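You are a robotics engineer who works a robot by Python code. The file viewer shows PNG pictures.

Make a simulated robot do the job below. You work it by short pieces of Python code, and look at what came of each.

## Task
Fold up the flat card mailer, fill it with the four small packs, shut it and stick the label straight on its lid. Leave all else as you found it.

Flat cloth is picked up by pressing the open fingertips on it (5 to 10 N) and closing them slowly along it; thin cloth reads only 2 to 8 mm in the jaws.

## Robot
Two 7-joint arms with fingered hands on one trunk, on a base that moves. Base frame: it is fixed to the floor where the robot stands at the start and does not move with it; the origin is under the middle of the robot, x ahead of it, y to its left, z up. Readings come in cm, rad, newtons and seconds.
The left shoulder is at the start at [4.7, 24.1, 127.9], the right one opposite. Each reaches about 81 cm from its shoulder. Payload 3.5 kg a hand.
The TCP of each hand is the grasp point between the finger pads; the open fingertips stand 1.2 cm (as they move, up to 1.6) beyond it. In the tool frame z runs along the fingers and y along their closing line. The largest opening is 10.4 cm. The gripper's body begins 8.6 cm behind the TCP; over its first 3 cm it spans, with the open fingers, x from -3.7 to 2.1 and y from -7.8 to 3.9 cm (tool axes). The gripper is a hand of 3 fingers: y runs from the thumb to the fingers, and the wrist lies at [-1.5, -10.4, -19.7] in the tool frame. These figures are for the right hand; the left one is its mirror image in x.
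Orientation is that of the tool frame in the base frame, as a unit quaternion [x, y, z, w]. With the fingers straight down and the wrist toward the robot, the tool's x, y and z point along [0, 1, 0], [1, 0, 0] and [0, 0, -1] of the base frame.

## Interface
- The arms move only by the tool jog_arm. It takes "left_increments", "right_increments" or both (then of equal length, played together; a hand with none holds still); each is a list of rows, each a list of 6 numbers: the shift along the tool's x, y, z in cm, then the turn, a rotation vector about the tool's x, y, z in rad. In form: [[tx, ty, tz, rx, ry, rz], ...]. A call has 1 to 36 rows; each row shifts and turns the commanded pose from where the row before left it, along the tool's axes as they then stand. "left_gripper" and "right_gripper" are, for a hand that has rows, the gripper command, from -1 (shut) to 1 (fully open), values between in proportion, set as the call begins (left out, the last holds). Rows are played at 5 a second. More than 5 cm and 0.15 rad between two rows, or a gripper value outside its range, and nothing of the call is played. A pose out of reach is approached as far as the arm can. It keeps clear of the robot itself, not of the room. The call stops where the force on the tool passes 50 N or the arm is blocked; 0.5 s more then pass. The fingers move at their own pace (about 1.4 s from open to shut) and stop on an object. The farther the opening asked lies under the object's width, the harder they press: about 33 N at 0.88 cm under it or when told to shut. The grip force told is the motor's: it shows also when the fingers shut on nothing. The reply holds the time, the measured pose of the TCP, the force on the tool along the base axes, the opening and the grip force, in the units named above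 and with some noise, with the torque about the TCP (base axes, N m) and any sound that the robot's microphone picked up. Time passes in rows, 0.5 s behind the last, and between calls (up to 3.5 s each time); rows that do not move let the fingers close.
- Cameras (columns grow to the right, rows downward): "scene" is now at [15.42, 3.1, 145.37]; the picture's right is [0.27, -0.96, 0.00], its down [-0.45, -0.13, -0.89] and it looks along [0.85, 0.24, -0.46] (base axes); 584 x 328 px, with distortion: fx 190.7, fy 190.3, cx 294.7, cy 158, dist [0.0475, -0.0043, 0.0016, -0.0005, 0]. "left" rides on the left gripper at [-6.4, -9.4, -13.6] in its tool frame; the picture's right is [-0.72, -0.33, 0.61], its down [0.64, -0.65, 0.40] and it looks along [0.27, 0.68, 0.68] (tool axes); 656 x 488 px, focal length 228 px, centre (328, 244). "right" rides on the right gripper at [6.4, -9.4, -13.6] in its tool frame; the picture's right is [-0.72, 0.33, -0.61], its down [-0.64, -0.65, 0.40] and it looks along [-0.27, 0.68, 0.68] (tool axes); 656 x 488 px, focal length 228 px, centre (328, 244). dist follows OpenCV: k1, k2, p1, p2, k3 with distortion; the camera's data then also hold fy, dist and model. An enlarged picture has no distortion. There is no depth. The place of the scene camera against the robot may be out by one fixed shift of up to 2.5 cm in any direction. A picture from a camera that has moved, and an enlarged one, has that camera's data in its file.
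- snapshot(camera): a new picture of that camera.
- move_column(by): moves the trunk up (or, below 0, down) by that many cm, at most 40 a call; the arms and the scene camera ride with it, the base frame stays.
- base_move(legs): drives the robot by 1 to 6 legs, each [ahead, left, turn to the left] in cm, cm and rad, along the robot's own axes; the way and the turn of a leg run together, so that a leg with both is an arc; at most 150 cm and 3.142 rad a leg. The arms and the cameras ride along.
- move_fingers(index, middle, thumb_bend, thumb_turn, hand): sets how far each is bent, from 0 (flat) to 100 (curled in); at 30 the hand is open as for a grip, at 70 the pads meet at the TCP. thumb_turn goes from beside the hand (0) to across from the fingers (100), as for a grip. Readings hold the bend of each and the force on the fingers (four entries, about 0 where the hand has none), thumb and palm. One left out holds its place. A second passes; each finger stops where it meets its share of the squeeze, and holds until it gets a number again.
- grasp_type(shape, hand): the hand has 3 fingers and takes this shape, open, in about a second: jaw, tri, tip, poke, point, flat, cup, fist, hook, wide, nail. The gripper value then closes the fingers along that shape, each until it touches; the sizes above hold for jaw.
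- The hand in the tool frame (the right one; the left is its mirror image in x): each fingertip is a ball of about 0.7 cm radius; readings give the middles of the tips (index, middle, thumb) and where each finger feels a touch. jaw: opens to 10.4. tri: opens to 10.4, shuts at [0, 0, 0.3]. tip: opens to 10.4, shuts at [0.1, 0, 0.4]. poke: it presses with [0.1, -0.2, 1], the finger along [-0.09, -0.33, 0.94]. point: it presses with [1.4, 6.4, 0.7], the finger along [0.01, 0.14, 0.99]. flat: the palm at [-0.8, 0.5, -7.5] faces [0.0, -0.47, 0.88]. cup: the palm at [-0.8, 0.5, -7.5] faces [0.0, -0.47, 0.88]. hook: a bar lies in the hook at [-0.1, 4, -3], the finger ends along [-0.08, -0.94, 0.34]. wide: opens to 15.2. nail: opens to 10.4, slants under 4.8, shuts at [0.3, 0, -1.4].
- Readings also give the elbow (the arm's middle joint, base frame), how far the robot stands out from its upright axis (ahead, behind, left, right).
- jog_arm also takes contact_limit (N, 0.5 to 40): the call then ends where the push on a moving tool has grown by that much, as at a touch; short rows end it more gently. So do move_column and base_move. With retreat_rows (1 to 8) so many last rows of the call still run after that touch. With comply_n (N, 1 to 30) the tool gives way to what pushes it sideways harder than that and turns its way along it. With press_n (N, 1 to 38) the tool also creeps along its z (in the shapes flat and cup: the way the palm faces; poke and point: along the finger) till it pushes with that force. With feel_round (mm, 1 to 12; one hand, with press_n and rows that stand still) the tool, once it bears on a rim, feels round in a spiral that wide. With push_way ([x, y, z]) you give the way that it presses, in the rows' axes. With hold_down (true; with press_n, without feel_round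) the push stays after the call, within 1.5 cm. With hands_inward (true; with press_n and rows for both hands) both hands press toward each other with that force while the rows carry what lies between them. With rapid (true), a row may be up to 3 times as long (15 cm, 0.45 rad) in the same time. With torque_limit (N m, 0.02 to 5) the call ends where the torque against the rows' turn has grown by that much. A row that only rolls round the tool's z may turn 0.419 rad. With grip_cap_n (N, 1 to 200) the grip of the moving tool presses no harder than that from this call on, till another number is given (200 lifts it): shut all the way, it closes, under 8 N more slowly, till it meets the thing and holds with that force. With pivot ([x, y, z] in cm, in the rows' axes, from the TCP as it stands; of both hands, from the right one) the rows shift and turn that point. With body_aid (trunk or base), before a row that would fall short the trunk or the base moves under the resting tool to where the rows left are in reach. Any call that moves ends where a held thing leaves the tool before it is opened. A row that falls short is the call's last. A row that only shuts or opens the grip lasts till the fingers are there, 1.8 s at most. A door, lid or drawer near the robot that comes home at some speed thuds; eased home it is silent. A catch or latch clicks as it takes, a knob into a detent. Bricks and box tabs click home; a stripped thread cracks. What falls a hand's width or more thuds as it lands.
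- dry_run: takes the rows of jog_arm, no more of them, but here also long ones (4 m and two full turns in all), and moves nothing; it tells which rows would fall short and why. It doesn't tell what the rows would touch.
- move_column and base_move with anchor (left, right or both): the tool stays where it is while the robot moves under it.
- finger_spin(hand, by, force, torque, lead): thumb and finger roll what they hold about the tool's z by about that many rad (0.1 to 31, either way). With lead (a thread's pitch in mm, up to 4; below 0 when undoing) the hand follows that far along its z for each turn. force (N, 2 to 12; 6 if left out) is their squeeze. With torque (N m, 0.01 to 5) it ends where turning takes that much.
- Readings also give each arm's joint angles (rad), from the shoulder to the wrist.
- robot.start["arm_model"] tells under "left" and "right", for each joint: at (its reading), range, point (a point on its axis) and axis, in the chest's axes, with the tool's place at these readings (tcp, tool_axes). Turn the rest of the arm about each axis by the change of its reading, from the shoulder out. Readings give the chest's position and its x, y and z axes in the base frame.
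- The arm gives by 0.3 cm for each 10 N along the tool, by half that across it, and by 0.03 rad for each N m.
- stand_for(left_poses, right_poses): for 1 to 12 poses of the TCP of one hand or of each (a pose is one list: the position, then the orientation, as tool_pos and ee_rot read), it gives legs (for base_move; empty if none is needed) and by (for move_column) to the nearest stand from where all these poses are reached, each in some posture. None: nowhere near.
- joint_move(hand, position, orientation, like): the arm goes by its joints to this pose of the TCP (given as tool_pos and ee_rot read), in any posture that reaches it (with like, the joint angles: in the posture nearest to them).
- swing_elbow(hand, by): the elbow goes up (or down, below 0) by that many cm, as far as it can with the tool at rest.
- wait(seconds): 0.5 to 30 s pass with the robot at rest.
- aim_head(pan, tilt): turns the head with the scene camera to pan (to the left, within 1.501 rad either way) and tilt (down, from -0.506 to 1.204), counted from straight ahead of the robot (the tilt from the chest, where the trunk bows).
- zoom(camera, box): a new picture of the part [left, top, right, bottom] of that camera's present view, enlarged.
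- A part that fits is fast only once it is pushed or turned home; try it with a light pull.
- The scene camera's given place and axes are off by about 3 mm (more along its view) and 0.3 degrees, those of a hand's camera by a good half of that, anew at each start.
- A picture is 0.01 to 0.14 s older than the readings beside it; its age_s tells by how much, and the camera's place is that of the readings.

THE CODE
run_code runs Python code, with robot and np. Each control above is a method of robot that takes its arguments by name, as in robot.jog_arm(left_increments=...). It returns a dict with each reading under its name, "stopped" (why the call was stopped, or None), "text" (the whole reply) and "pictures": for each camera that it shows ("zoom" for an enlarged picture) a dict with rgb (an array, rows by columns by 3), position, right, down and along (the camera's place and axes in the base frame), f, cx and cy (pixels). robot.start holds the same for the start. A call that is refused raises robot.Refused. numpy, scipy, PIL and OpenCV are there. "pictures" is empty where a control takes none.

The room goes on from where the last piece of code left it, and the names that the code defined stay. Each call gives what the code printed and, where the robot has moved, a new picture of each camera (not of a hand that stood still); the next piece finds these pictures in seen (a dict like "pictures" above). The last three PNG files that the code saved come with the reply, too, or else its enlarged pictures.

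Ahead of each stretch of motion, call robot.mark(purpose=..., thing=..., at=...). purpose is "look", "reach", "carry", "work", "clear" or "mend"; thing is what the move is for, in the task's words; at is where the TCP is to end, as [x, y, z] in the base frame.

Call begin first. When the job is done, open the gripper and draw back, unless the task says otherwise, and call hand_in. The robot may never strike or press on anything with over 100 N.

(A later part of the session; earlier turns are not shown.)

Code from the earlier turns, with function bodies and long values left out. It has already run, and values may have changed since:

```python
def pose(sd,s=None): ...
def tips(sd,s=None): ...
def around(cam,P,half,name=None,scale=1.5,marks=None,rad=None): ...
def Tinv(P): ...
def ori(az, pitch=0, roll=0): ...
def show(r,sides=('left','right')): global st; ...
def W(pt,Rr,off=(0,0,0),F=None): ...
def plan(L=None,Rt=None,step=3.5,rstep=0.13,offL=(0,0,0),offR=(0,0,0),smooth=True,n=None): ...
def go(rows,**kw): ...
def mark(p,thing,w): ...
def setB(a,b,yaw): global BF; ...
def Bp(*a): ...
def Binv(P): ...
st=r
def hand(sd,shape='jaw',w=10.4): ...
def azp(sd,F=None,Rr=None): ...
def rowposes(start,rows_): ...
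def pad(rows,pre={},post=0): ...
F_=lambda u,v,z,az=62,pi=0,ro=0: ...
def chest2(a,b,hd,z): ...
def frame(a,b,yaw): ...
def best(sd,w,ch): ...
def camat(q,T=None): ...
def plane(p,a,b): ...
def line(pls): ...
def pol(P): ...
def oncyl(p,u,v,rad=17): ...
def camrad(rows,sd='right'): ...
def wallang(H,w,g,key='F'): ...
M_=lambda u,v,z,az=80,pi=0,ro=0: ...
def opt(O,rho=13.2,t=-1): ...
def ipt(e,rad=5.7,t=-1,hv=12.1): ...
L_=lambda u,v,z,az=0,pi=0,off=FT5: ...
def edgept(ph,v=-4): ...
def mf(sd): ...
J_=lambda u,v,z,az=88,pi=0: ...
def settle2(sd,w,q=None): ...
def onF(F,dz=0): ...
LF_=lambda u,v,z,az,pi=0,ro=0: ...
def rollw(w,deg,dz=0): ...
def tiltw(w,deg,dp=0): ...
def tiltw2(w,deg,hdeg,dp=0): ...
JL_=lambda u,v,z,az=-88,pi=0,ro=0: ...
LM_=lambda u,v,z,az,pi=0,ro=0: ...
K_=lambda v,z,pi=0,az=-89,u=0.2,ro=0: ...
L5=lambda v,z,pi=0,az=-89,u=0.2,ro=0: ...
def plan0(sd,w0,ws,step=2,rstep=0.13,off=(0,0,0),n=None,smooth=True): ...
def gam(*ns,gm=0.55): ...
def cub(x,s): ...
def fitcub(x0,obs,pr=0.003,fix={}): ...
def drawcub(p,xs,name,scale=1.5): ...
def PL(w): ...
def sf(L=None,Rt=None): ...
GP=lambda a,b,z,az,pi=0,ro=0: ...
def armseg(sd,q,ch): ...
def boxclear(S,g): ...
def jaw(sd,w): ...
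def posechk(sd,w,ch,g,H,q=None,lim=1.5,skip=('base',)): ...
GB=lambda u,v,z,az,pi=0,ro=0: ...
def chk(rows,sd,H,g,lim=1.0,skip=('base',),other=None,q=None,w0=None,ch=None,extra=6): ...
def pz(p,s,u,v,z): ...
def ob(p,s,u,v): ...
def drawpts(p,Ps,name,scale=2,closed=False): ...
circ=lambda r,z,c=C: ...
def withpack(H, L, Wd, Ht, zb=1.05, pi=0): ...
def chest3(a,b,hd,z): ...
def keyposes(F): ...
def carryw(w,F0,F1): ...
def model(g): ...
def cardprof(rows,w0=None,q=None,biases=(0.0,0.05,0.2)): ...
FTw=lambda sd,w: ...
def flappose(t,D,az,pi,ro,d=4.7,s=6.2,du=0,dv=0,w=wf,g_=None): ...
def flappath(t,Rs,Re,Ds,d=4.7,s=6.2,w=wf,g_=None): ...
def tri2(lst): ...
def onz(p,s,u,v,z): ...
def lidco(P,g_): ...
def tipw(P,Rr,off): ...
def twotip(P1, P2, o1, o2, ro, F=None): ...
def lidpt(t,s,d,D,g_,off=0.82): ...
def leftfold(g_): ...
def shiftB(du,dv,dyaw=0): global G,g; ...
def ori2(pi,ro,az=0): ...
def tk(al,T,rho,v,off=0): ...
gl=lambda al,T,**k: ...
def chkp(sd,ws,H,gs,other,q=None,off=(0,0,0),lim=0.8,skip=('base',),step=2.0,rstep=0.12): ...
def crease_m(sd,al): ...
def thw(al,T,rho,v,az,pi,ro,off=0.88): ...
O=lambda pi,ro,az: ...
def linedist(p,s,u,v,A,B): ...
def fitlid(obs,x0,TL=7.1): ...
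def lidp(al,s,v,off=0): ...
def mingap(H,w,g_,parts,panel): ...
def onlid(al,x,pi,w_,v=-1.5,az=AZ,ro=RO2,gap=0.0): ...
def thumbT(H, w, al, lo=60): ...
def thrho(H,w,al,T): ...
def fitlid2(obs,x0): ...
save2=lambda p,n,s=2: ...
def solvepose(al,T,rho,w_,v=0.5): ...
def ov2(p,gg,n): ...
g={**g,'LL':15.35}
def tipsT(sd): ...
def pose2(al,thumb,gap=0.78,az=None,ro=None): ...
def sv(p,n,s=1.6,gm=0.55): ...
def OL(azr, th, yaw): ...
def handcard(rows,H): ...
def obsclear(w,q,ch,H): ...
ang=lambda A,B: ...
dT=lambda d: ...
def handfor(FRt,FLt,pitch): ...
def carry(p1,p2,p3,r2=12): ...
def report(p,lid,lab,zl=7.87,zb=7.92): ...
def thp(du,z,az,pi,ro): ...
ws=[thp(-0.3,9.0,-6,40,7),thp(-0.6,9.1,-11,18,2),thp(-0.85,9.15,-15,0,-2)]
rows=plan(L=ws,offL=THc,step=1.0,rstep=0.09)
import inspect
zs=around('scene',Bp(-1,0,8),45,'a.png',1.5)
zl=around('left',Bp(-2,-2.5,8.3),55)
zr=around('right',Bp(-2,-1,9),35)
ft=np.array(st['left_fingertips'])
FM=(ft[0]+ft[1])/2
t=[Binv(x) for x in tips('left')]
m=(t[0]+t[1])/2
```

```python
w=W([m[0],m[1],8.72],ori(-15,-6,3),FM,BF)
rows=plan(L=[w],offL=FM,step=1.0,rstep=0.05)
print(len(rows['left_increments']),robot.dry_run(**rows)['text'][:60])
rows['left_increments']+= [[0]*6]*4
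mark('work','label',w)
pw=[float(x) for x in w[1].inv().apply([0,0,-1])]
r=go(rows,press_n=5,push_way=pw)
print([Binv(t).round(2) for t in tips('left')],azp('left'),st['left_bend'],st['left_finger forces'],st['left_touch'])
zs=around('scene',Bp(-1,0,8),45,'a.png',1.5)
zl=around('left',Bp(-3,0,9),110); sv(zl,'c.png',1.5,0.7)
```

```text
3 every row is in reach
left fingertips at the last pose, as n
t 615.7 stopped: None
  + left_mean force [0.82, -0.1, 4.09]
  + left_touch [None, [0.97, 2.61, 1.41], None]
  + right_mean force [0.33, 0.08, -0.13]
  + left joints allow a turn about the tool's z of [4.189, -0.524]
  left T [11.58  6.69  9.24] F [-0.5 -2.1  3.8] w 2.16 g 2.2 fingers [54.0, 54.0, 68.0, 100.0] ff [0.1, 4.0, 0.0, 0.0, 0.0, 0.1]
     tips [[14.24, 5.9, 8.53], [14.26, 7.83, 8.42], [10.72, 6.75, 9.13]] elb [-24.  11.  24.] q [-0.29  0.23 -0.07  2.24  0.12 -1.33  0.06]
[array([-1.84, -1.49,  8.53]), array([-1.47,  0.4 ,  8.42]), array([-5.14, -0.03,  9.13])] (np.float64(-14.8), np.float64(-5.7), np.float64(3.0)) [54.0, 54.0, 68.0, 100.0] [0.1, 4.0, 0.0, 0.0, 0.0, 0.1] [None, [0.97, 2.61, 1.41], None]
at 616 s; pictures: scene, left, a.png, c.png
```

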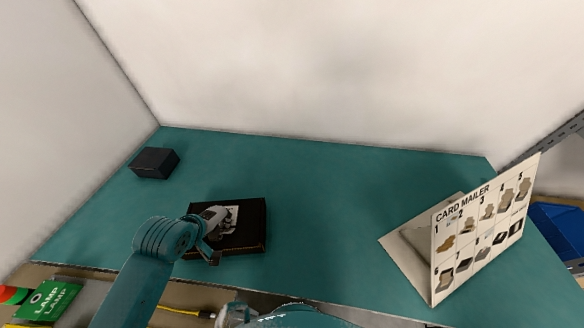

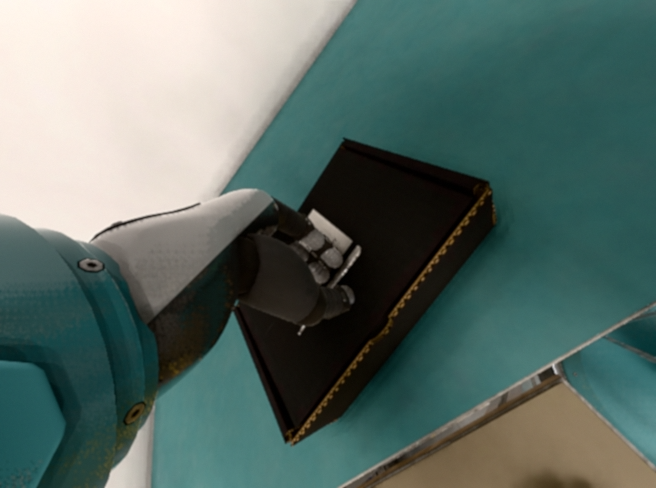

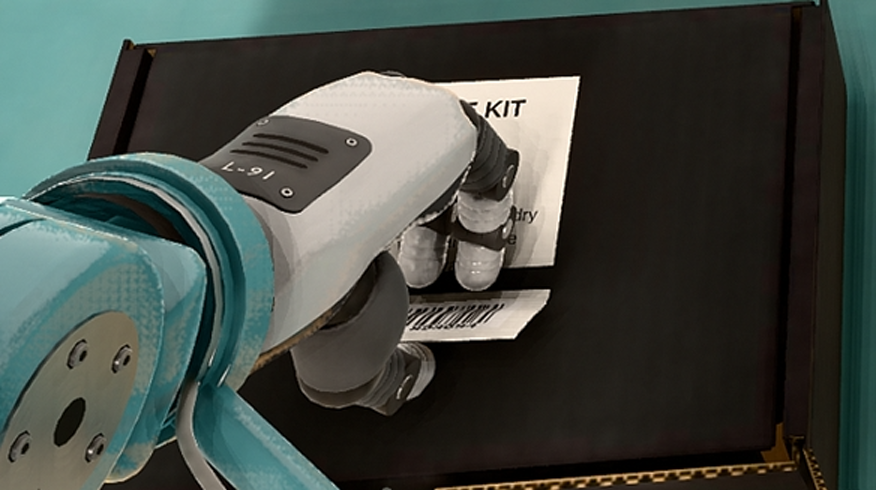

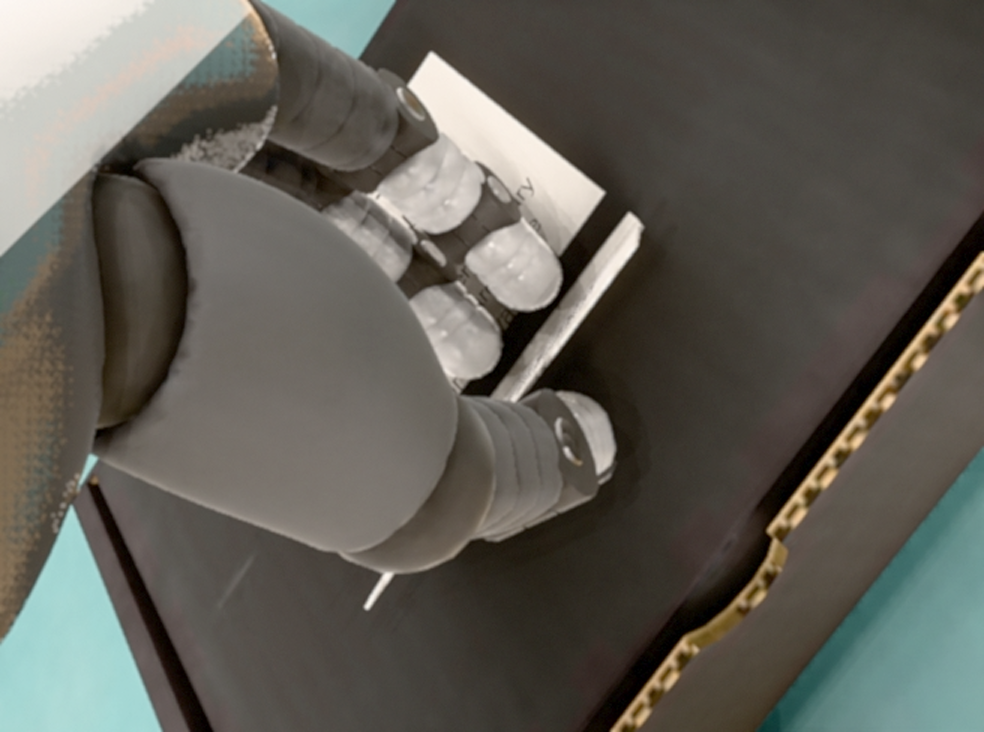

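```python
mark('work','label',pose('left'))
r=robot.move_fingers(thumb_bend=42,hand='left');show(r,['left'])
print([Binv(t).round(2) for t in tips('left')],azp('left'),st['left_bend'],st['left_finger forces'],st['left_touch'])
zs=around('scene',Bp(-1,0,8),45,'a.png',1.5)
zl=around('left',Bp(-3,0,9),110); sv(zl,'c.png',1.5,0.7)
zr=around('right',Bp(-2,0,9),50); sv(zr,'b.png',1.5,0.6)
```

```text
t 617.0 stopped: None
  + left_mean force [-0.63, 0.09, 3.9]
  + left_touch [None, [1.03, 2.51, 1.33], None]
  + right_mean force [0.01, 0.07, -0.23]
  left T [11.6   6.69  9.21] F [-0.3 -1.6  3.6] w 4.68 g 2.0 fingers [54.0, 54.0, 56.0, 100.0] ff [0.0, 4.1, 0.0, 0.1, 0.1, 0.1]
     tips [[14.26, 5.91, 8.49], [14.28, 7.83, 8.38], [8.31, 7.27, 9.14]] elb [-24.  11.  24.] q [-0.29  0.23 -0.07  2.24  0.12 -1.33  0.06]
[array([-1.81, -1.49,  8.49]), array([-1.46,  0.4 ,  8.38]), array([-7.43,  0.91,  9.14])] (np.float64(-14.6), np.float64(-5.9), np.float64(3.0)) [54.0, 54.0, 56.0, 100.0] [0.0, 4.1, 0.0, 0.1, 0.1, 0.1] [None, [1.03, 2.51, 1.33], None]
at 617 s; pictures: scene, left, a.png, c.png, b.png
```

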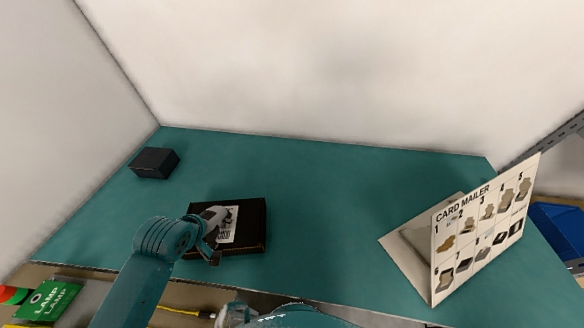

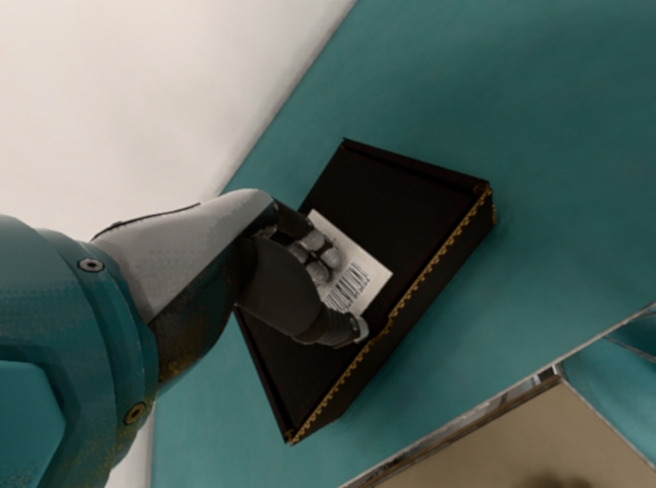

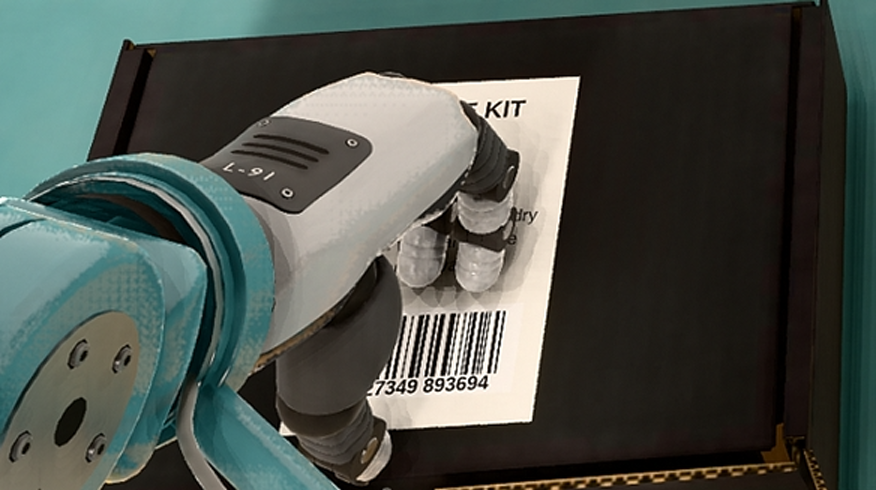

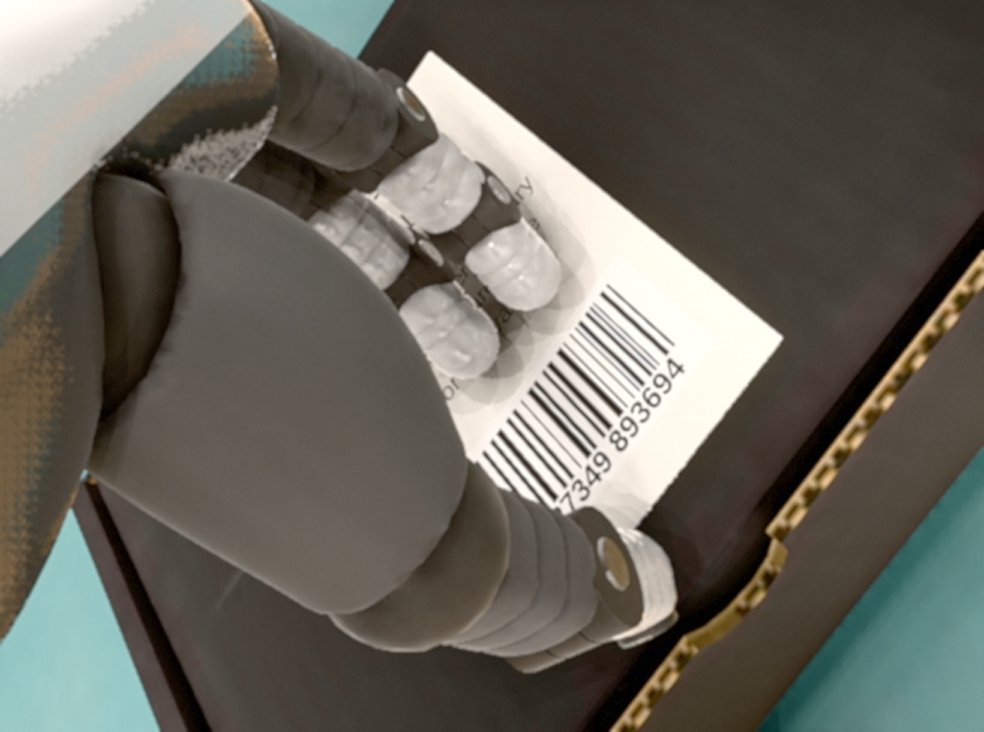

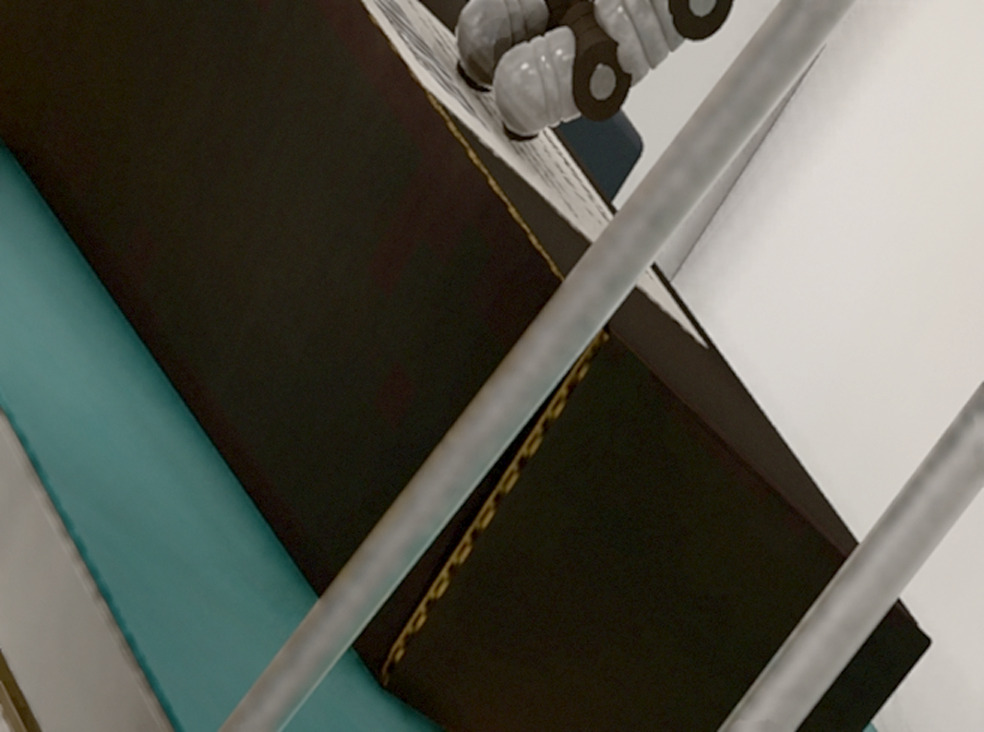

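```python
for k,uv in dict(rr=(580,76.5),fr=(531,421),fl=(281,434)).items(): print(k,onz(zs,1.5,*uv,7.9).round(2),onz(zs,1.5,*uv,8.3).round(2))
for k,uv in dict(rl=(153,52),rr=(796,9),fr=(776,422),fr2=(776,452)).items(): print('lid',k,onz(zs,1.5,*uv,7.8).round(2))
ft=np.array(st['left_fingertips']);FM=(ft[0]+ft[1])/2;print(ft,FM)
t=[Binv(x) for x in tips('left')];m=(t[0]+t[1])/2;print(m)
def fp(u,v,z=8.42,az=-15,pi=-6,ro=6): return W([u,v,z],ori(az,pi,ro),FM,BF)
for u,v in ((-5.3,-1.7),(-5.3,1.7),(3.9,1.7),(3.9,-1.7)):
    rows=plan(L=[fp(u,v)],offL=FM,step=1.0)
    print(u,v,robot.dry_run(**rows)['text'][:300])
```

```text
rr [ 4.95 -3.9   7.9 ] [ 4.74 -4.01  8.3 ]
fr [-6.64 -3.82  7.9 ] [-6.77 -3.93  8.3 ]
fl [-6.49  3.74  7.9 ] [-6.63  3.58  8.3 ]
lid rl [ 7.02 11.25  7.8 ]
lid rr [  7.14 -11.26   7.8 ]
lid fr [ -7.16 -11.3    7.8 ]
lid fr2 [ -8.04 -11.35   7.8 ]
[[-0.61  2.77  0.41]
 [ 1.3   2.66  0.63]
 [ 0.33 -3.3   0.43]] [0.35 2.71 0.52]
[-1.63 -0.55  8.43]
-5.3 -1.7 every row is in reach
left fingertips at the last pose, as now bent (base frame): [[78.9, 38.8, 88.2], [79.5, 40.6, 88.3], [73.7, 42.1, 89.0]]
-5.3 1.7 every row is in reach
left fingertips at the last pose, as now bent (base frame): [[79.5, 42.1, 88.2], [80.1, 44.0, 88.2], [74.2, 45.5, 89.0]]
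3.9 1.7 every row is in reach
left fingertips at the last pose, as now bent (base frame): [[88.6, 40.6, 88.2], [89.2, 42.4, 88.2], [83.3, 43.9, 89.0]]
3.9 -1.7 every row is in reach
left fingertips at the last pose, as now bent (base frame): [[88.0, 37.3, 88.2], [88.6, 39.1, 88.2], [82.8, 40.6, 89.0]]
at 617 s; pictures: scene
```

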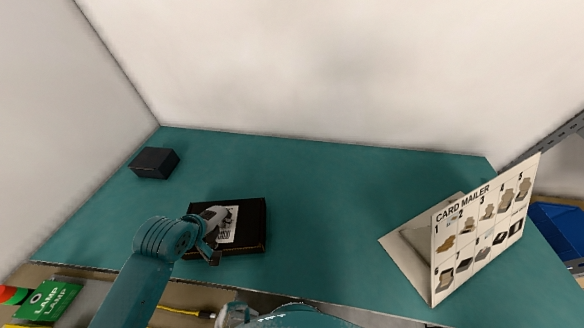

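```python
shiftB(-0.45,0,0)
ws=[fp(-3.0,-1.6,8.36),fp(-5.0,-1.9,8.33)]
rows=plan(L=ws,offL=FM,step=0.6,rstep=0.05)
print(len(rows['left_increments']),robot.dry_run(**rows)['text'][:30],camrad(rows,'left'))
rows['left_increments']+= [[0]*6]*2
mark('work','label',ws[-1])
pw=[float(x) for x in ws[-1][1].inv().apply([0,0,-1])]
r=go(rows,press_n=5,push_way=pw)
print([Binv(t).round(2) for t in tips('left')],azp('left'),st['left_bend'],st['left_finger forces'],st['left_touch'])
zs=around('scene',Bp(-1,0,8),45,'a.png',1.5)
zl=around('left',Bp(-3,0,9),130); sv(zl,'c.png',1.5,0.7)
zr=around('right',Bp(-2,0,9),50); sv(zr,'b.png',1.5,0.6)
```

```text
cam radius min 23.6, z min 23.7
7 every row is in reach
left fin None
t 619.1 stopped: None
  + left_mean force [1.29, -0.32, 4.09]
  + left_touch [None, [0.83, 2.99, 1.52], None]
  + right_mean force [0.14, 0.52, -0.25]
  + left joints allow a turn about the tool's z of [4.712, -0.349]
  left T [8.13 4.81 9.13] F [0.8 0.7 7. ] w 5.7 g 3.2 fingers [54.0, 51.0, 43.0, 100.0] ff [0.1, 5.9, 0.0, 0.0, 0.0, 0.0]
     tips [[10.78, 4.04, 8.38], [11.17, 5.83, 8.25], [3.88, 5.64, 9.33]] elb [-28.  10.  25.] q [-0.41  0.2  -0.15  2.33 -0.04 -1.3   0.08]
[array([-5.12, -2.72,  8.38]), array([-4.42, -1.02,  8.25]), array([-11.63,   0.09,   9.33])] (np.float64(-15.4), np.float64(-5.9), np.float64(5.9)) [54.0, 51.0, 43.0, 100.0] [0.1, 5.9, 0.0, 0.0, 0.0, 0.0] [None, [0.83, 2.99, 1.52], None]
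at 619 s; pictures: scene, left, a.png, c.png, b.png
```

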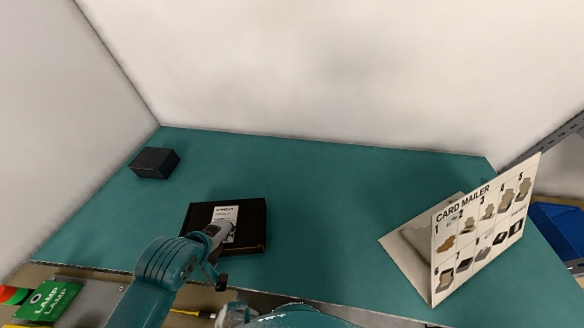

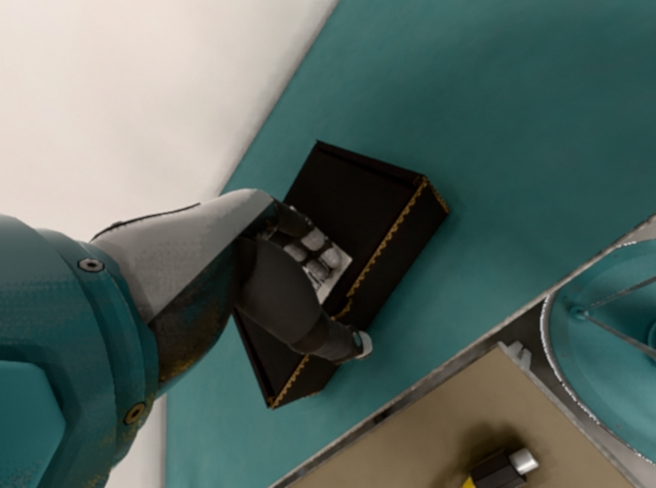

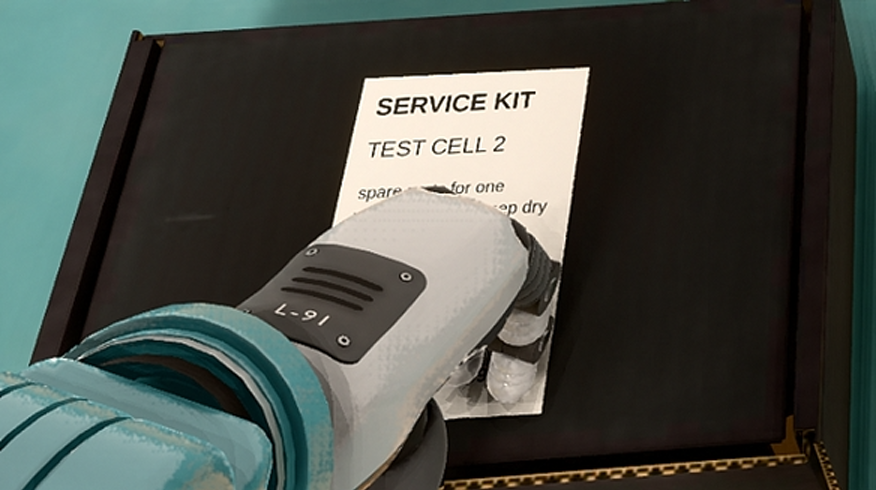

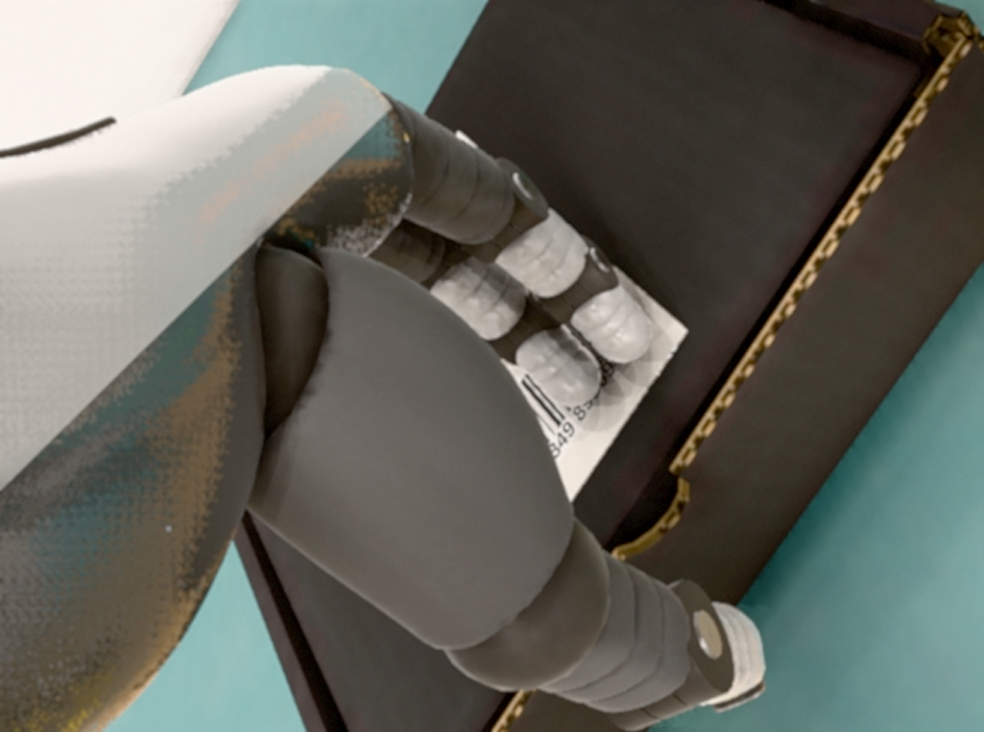

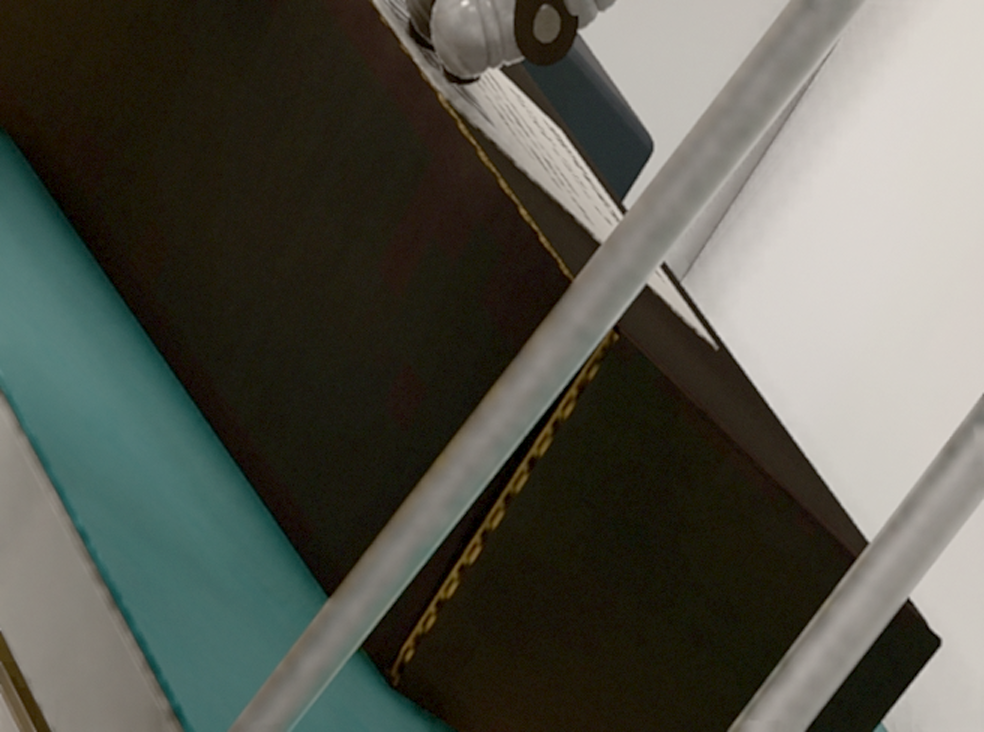

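```python
ft=np.array(st['left_fingertips']);FM=(ft[0]+ft[1])/2
t=[Binv(x) for x in tips('left')];m=(t[0]+t[1])/2;print(m)
zf=lambda u: 8.28+(u+5)*0.028
P=[(-4.9,0.0),(-4.7,1.6),(-3.2,1.8),(0,1.8),(3.0,1.8),(4.2,1.4),(4.3,-0.2),(4.1,-1.8),(2.8,-2.1),(-1.2,-2.1)]
ws=[fp(u,v,zf(u),ro=8.5) for u,v in P]
rows=plan(L=ws,offL=FM,step=0.8,rstep=0.05)
n=len(rows['left_increments']);print(n,robot.dry_run(**rows)['text'][:200],camrad(rows,'left'))
print(np.array([Binv(w[0]+w[1].apply(FM)) for w in rowposes(pose('left'),rows['left_increments'])]).round(2))
```

```text
[-4.77 -1.87  8.32]
cam radius min 23.9, z min 23.3
27 every row is in reach
left fingertips at the last pose, as now bent (base frame): [[82.2, 37.8, 88.2], [83.1, 39.4, 88.1], [76.2, 41.6, 89.2]] None
[[-4.86 -1.09  8.3 ]
 [-4.89 -0.31  8.28]
 [-4.91  0.55  8.28]
 [-4.82  1.43  8.29]
 [-4.42  1.64  8.3 ]
 [-3.55  1.76  8.32]
 [-2.75  1.84  8.34]
 [-1.98  1.85  8.37]
 [-1.2   1.83  8.39]
 [-0.42  1.81  8.41]
 [ 0.37  1.8   8.43]
 [ 1.15  1.83  8.45]
 [ 1.94  1.85  8.47]
 [ 2.71  1.83  8.5 ]
 [ 3.55  1.72  8.52]
 [ 4.2   1.41  8.54]
 [ 4.27  0.71  8.54]
 [ 4.3  -0.14  8.54]
 [ 4.29 -1.06  8.54]
 [ 4.14 -1.77  8.54]
 [ 3.54 -1.95  8.52]
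 [ 2.69 -2.12  8.5 ]
 [ 1.93 -2.21  8.47]
 [ 1.15 -2.26  8.45]
 [ 0.38 -2.26  8.43]
 [-0.41 -2.2   8.41]
 [-1.2  -2.1   8.39]]
at 619 s; pictures: scene
```

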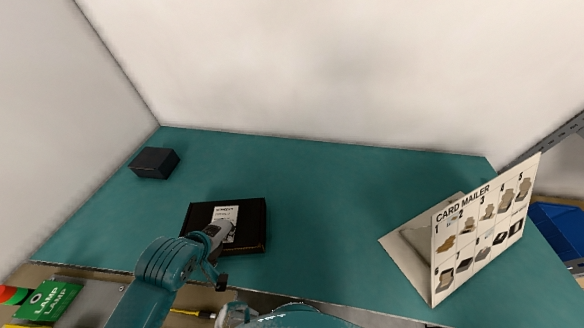

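```python
allrows=rows['left_increments']
mark('work','label',ws[5])
pw=[float(x) for x in ws[-1][1].inv().apply([0,0,-1])]
r=go({'left_increments':allrows[:16]},press_n=5.5,push_way=pw)
print([Binv(t).round(2) for t in tips('left')],azp('left'),st['left_bend'],st['left_finger forces'],st['left_touch'])
zs=around('scene',Bp(-1,0,8),45,'a.png',1.5)
zl=around('left',Bp(-1,0,8),150); sv(zl,'c.png',1.5,0.7)
zr=around('right',Bp(-2,0,9),50); sv(zr,'b.png',1.5,0.6)
```

```text
t 622.8 stopped: None
  + left_touch [[-1.13, 2.43, 1.19], [0.81, 2.55, 1.36], None]
  + left joints allow a turn about the tool's z of [3.84, -0.524]
  left T [16.29  9.68  9.38] F [-3.2  0.   5.7] w 5.4 g 2.5 fingers [57.0, 55.0, 43.0, 100.0] ff [4.5, 2.1, 0.1, 0.0, 0.1, 0.0]
     tips [[18.71, 8.92, 8.58], [18.78, 10.83, 8.74], [11.99, 10.47, 9.64]] elb [-19.  13.  24.] q [-0.13  0.26 -0.09  2.11  0.08 -1.36  0.03]
[array([3.55, 0.67, 8.58]), array([3.96, 2.55, 8.74]), array([-2.79,  3.4 ,  9.64])] (np.float64(-14.9), np.float64(-6.0), np.float64(8.4)) [57.0, 55.0, 43.0, 100.0] [4.5, 2.1, 0.1, 0.0, 0.1, 0.0] [[-1.13, 2.43, 1.19], [0.81, 2.55, 1.36], None]
at 623 s; pictures: scene, left, a.png, c.png, b.png
```

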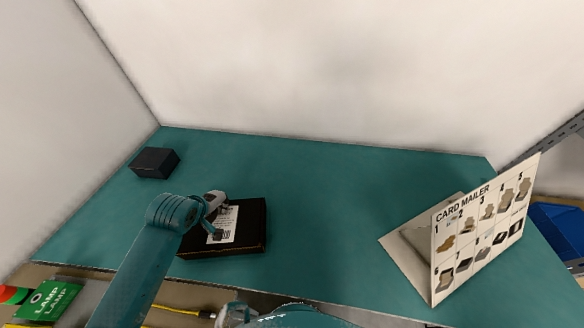

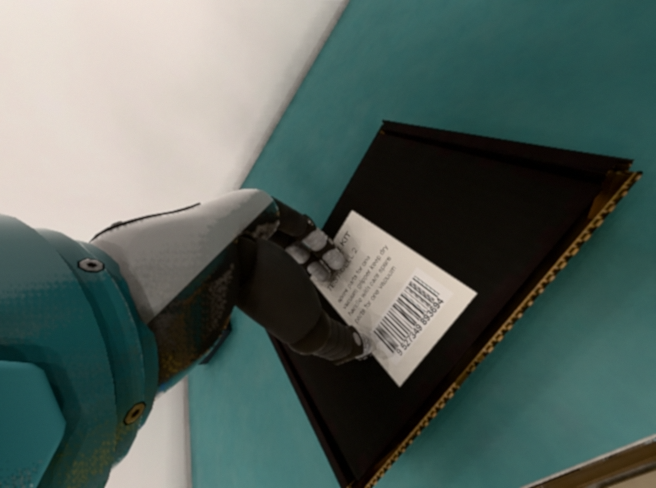

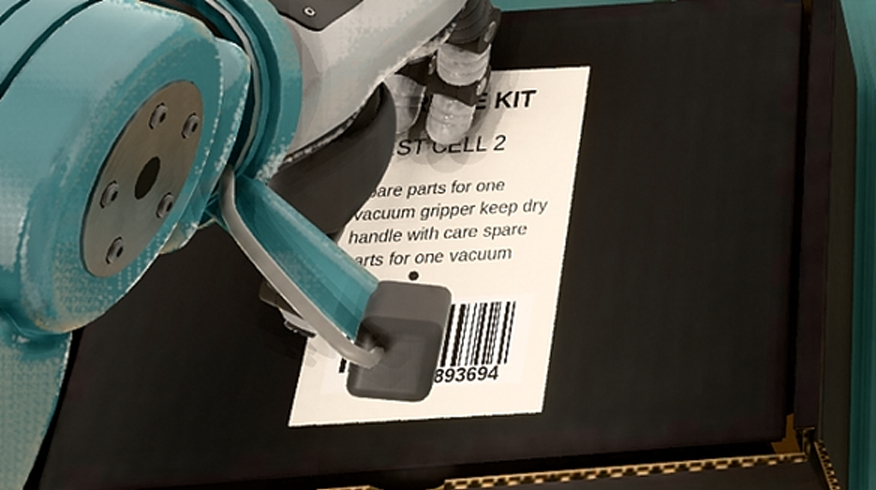

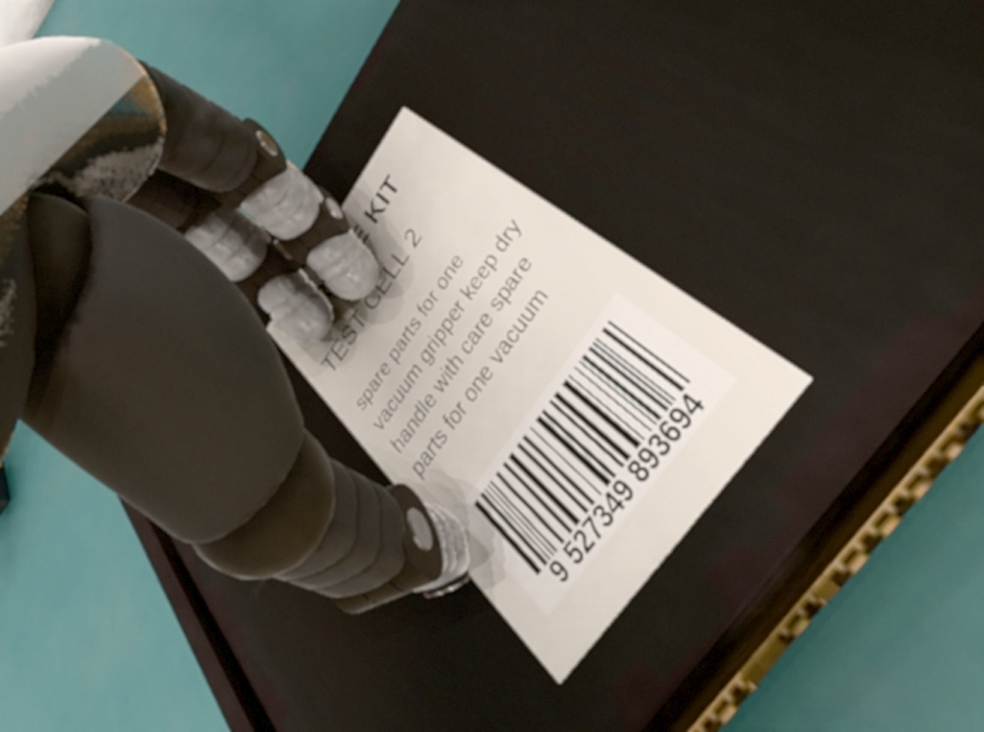

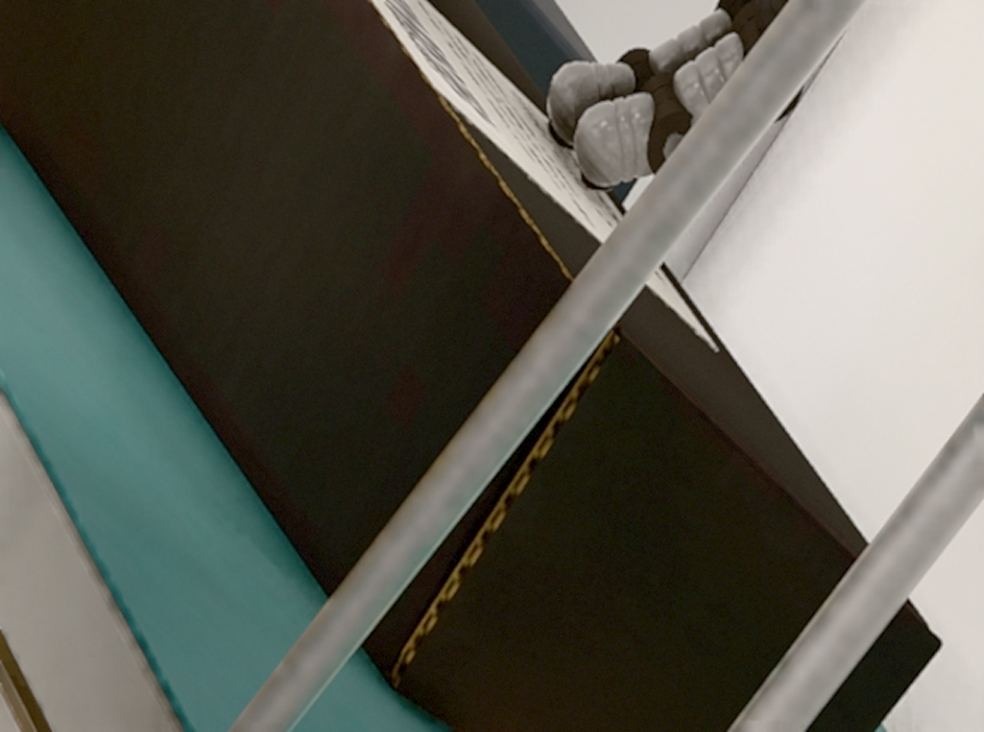

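```python
mark('work','label',ws[-1])
r=go({'left_increments':allrows[16:]},press_n=5.5,push_way=pw)
print([Binv(t).round(2) for t in tips('left')],azp('left'),st['left_bend'],st['left_finger forces'],st['left_touch'])
zs=around('scene',Bp(-1,0,8),45,'a.png',1.5)
zl=around('left',Bp(-1,0,8),150); sv(zl,'c.png',1.5,0.7)
zr=around('right',Bp(-2,0,9),50); sv(zr,'b.png',1.5,0.6)
```

```text
t 625.4 stopped: None
  + left_touch [None, [0.77, 2.92, 1.44], None]
  + left joints allow a turn about the tool's z of [4.363, -0.349]
  left T [11.76  5.06  9.11] F [ 1.9 -0.6  3.6] w 5.77 g 2.0 fingers [54.0, 52.0, 43.0, 100.0] ff [0.1, 3.9, 0.0, 0.0, 0.0, 0.0]
     tips [[14.55, 4.33, 8.4], [14.57, 6.15, 8.41], [7.47, 5.85, 9.34]] elb [-24.  10.  24.] q [-0.28  0.2  -0.19  2.24 -0.08 -1.35  0.1 ]
[array([-1.37, -3.09,  8.4 ]), array([-1.02, -1.3 ,  8.41]), array([-8.06, -0.34,  9.34])] (np.float64(-14.8), np.float64(-5.7), np.float64(8.5)) [54.0, 52.0, 43.0, 100.0] [0.1, 3.9, 0.0, 0.0, 0.0, 0.0] [None, [0.77, 2.92, 1.44], None]
at 625 s; pictures: scene, left, a.png, c.png, b.png
```

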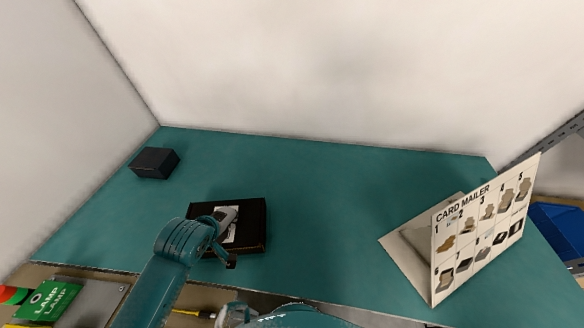

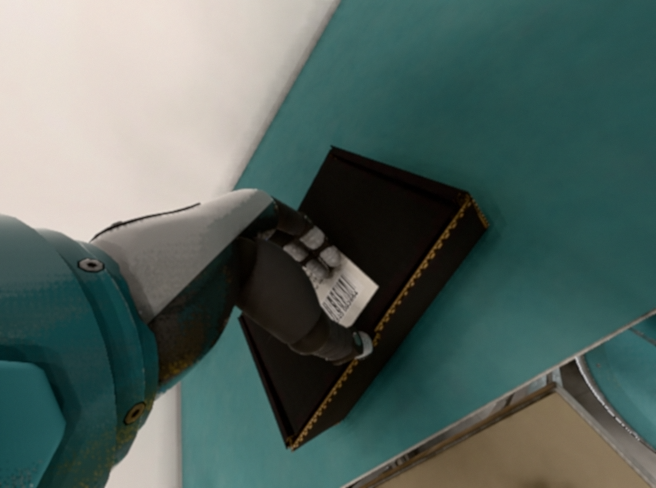

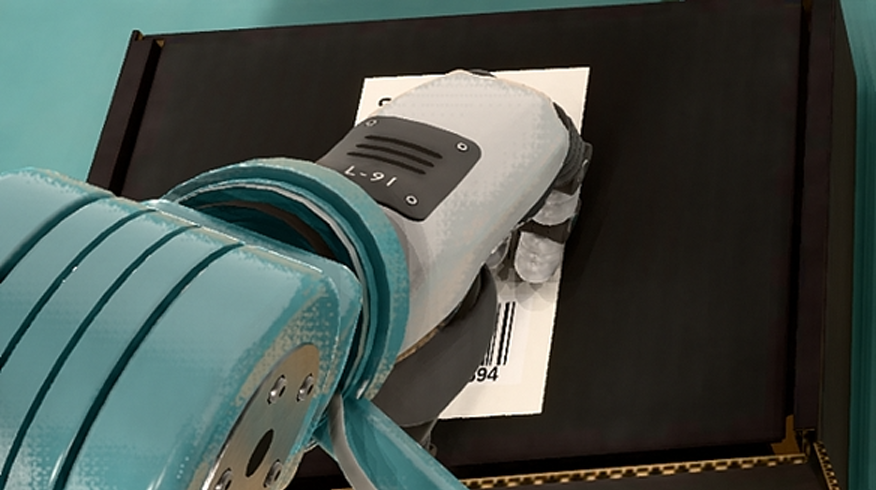

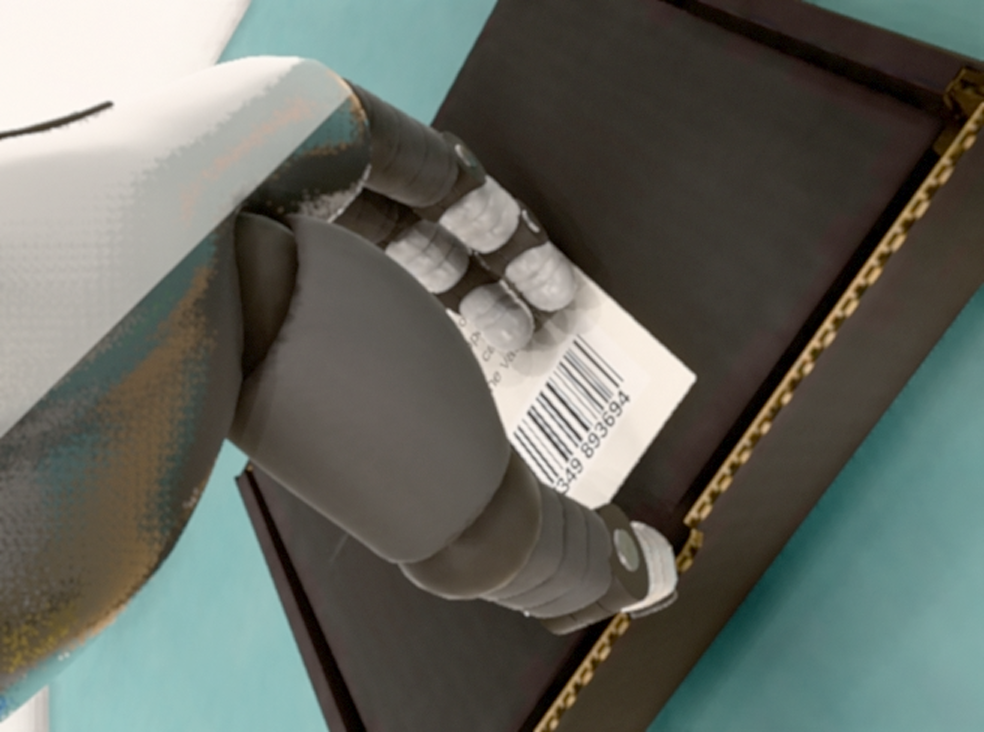

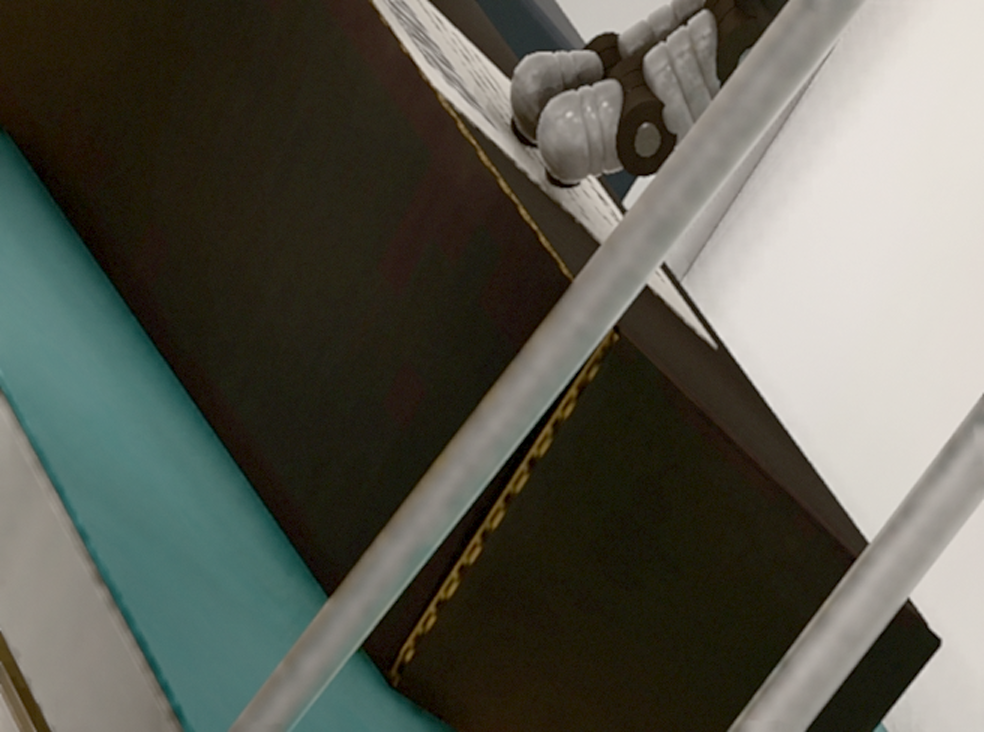

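```python
p0,R0=pose('left')
T=Tinv(p0);print(T,azp('left'))
w1=(p0+[0,0,3.0],R0)
w2=W([T[0]-0.5,T[1]+5,16.5],ori(-5,10,4))
for end in ([10,24,22,-10,30,0],[12,26,22,-20,30,0],[10,27,20,-25,35,0]):
    w3=W(end[:3],ori(*end[3:]))
    rows=plan(L=[w1,w2,w3],step=2.5,rstep=0.1)
    print(end,len(rows['left_increments']),robot.dry_run(**rows)['text'][:120]);camrad(rows,'left')
    chk(rows,'left',jaw('left',10.4),g,lim=0.5)
    cp=w3[0]+w3[1].apply([-6.4,-9.4,-13.6]);ax=[w3[1].apply(a) for a in ([-0.72,-0.33,0.61],[0.64,-0.65,0.40],[0.27,0.68,0.68])]
    for P_ in (Bp(0,0,7.9),Bp(-7.5,-11,7.9),Bp(-7.5,11,7.9)):
        d=P_-cp;print('   px',round(328+228*d@ax[0]/(d@ax[2])),round(244+228*d@ax[1]/(d@ax[2])),round(d@ax[2]))
```

```text
[11.76  5.06  9.11] (np.float64(-14.8), np.float64(-5.7), np.float64(8.5))
[10, 24, 22, -10, 30, 0] 11 every row is in reach
left fingertips at the last pose, as now bent (base frame): [[86.7, 56.0, 103.0], [87.7, 57.4, 102
cam radius min 26.0, z min 25.7
left rows 11 card 99.0 armbox 17.4 margin 0.00 err -9.4 end [-1.15  0.94  0.71  2.21  0.26  0.05  0.74] [-32.  30.  45.]
   px 529 246 24
   px 721 156 18
   px 547 371 16
[12, 26, 22, -20, 30, 0] 11 every row is in reach
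left fingertips at the last pose, as now bent (base frame): [[88.9, 56.9, 102.9], [90.2, 58.1, 102
cam radius min 26.0, z min 25.8
left rows 11 card 99.0 armbox 17.5 margin 0.00 err -12.7 end [-1.15  1.04  0.71  2.   -0.43  0.32  1.44] [-30.  31.  46.]
   px 528 236 25
   px 675 145 21
   px 587 348 16
[10, 27, 20, -25, 35, 0] 12 every row is in reach
left fingertips at the last pose, as now bent (base frame): [[87.0, 58.4, 101.2], [88.5, 59.5, 101
cam radius min 26.0, z min 25.7
left rows 12 card 99.0 armbox 17.4 margin 0.00 err -8.1 end [-1.15  1.04  0.6   1.83 -0.09  0.56  1.02] [-30.  31.  46.]
   8 [10.5 19.5 19.3] [('middle', 'DL', 0.2)]
   px 501 229 28
   px 616 146 24
   px 551 310 17
at 625 s; pictures: scene
```

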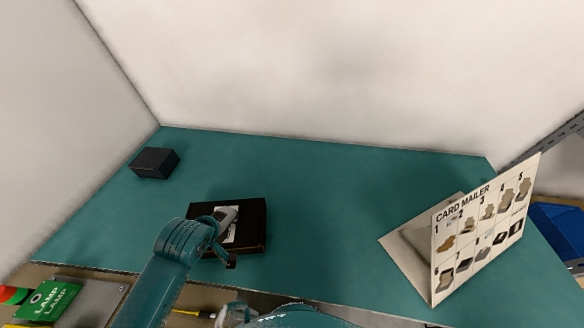

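```python
w1=W([T[0]+0.8,T[1]+0.3,T[2]+2.3],ori(-5,-2,7))
for mid,end in (([14,10,14,-8,14,4],[14,26,17,-20,42,0]),([15,10,14.5,-8,15,4],[15,25,18,-22,42,0]),([14,11,14,-10,18,2],[12,27,17,-25,48,0])):
    w2=W(mid[:3],ori(*mid[3:]));w3=W(end[:3],ori(*end[3:]))
    rows=plan(L=[w1,w2,w3],step=2.5,rstep=0.1)
    print(end,len(rows['left_increments']),robot.dry_run(**rows)['text'][:22]);camrad(rows,'left')
    chk(rows,'left',jaw('left',10.4),g,lim=0.5,skip=('base','DL','DR'))
    ps=rowposes(pose('left'),rows['left_increments']);H=jaw('left',10.4)
    print('   lowest hand point',[round(float(min(Tinv(w[0]+w[1].apply(x[:3]))[2]-x[3] for v in H.values() for x in v)),1) for w in ps])
    cp=w3[0]+w3[1].apply([-6.4,-9.4,-13.6]);ax=[w3[1].apply(a) for a in ([-0.72,-0.33,0.61],[0.64,-0.65,0.40],[0.27,0.68,0.68])]
    print('   cam',Tinv(cp).round(1))
    for P_ in (Bp(0,0,7.9),Bp(-7.5,-11,7.9),Bp(-7.5,11,7.9)):
        d=P_-cp;print('   px',round(328+228*d@ax[0]/(d@ax[2])),round(244+228*d@ax[1]/(d@ax[2])),round(d@ax[2]))
```

```text
[14, 26, 17, -20, 42, 0] 11 every row is in reach

cam radius min 26.6, z min 20.9
left rows 11 card 99.0 armbox 16.1 margin 0.17 err -0.0 end [-0.83  1.06  0.22  1.71  0.27  0.55  0.64] [-27.  31.  42.]
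   lowest hand point [10.1, 11.3, 11.6, 11.7, 11.8, 12.0, 12.2, 12.3, 12.3, 12.3, 12.2]
   cam [-3.3 25.5 20.8]
   px 551 218 21
   px 747 93 16
   px 630 330 11
[15, 25, 18, -22, 42, 0] 11 every row is in reach

cam radius min 26.6, z min 21.9
left rows 11 card 99.0 armbox 15.4 margin 0.17 err -0.0 end [-0.82  1.1   0.22  1.74  0.27  0.53  0.66] [-26.  32.  42.]
   lowest hand point [10.1, 11.4, 11.8, 12.0, 12.2, 12.5, 12.8, 13.0, 13.1, 13.2, 13.2]
   cam [-2.3 25.1 21.8]
   px 555 234 20
   px 747 112 16
   px 658 363 10
[12, 27, 17, -25, 48, 0] 12 every row is in reach

cam radius min 26.6, z min 19.1
left rows 12 card 99.0 armbox 16.1 margin 0.18 err -0.0 end [-0.78  1.06  0.16  1.55  0.23  0.83  0.65] [-27.  31.  41.]
   lowest hand point [10.1, 11.1, 11.3, 11.3, 11.3, 11.4, 11.5, 11.6, 11.6, 11.7, 11.7, 11.7]
   cam [-5.6 28.1 19.1]
   px 531 228 23
   px 676 128 20
   px 591 300 13
at 625 s; pictures: scene
```

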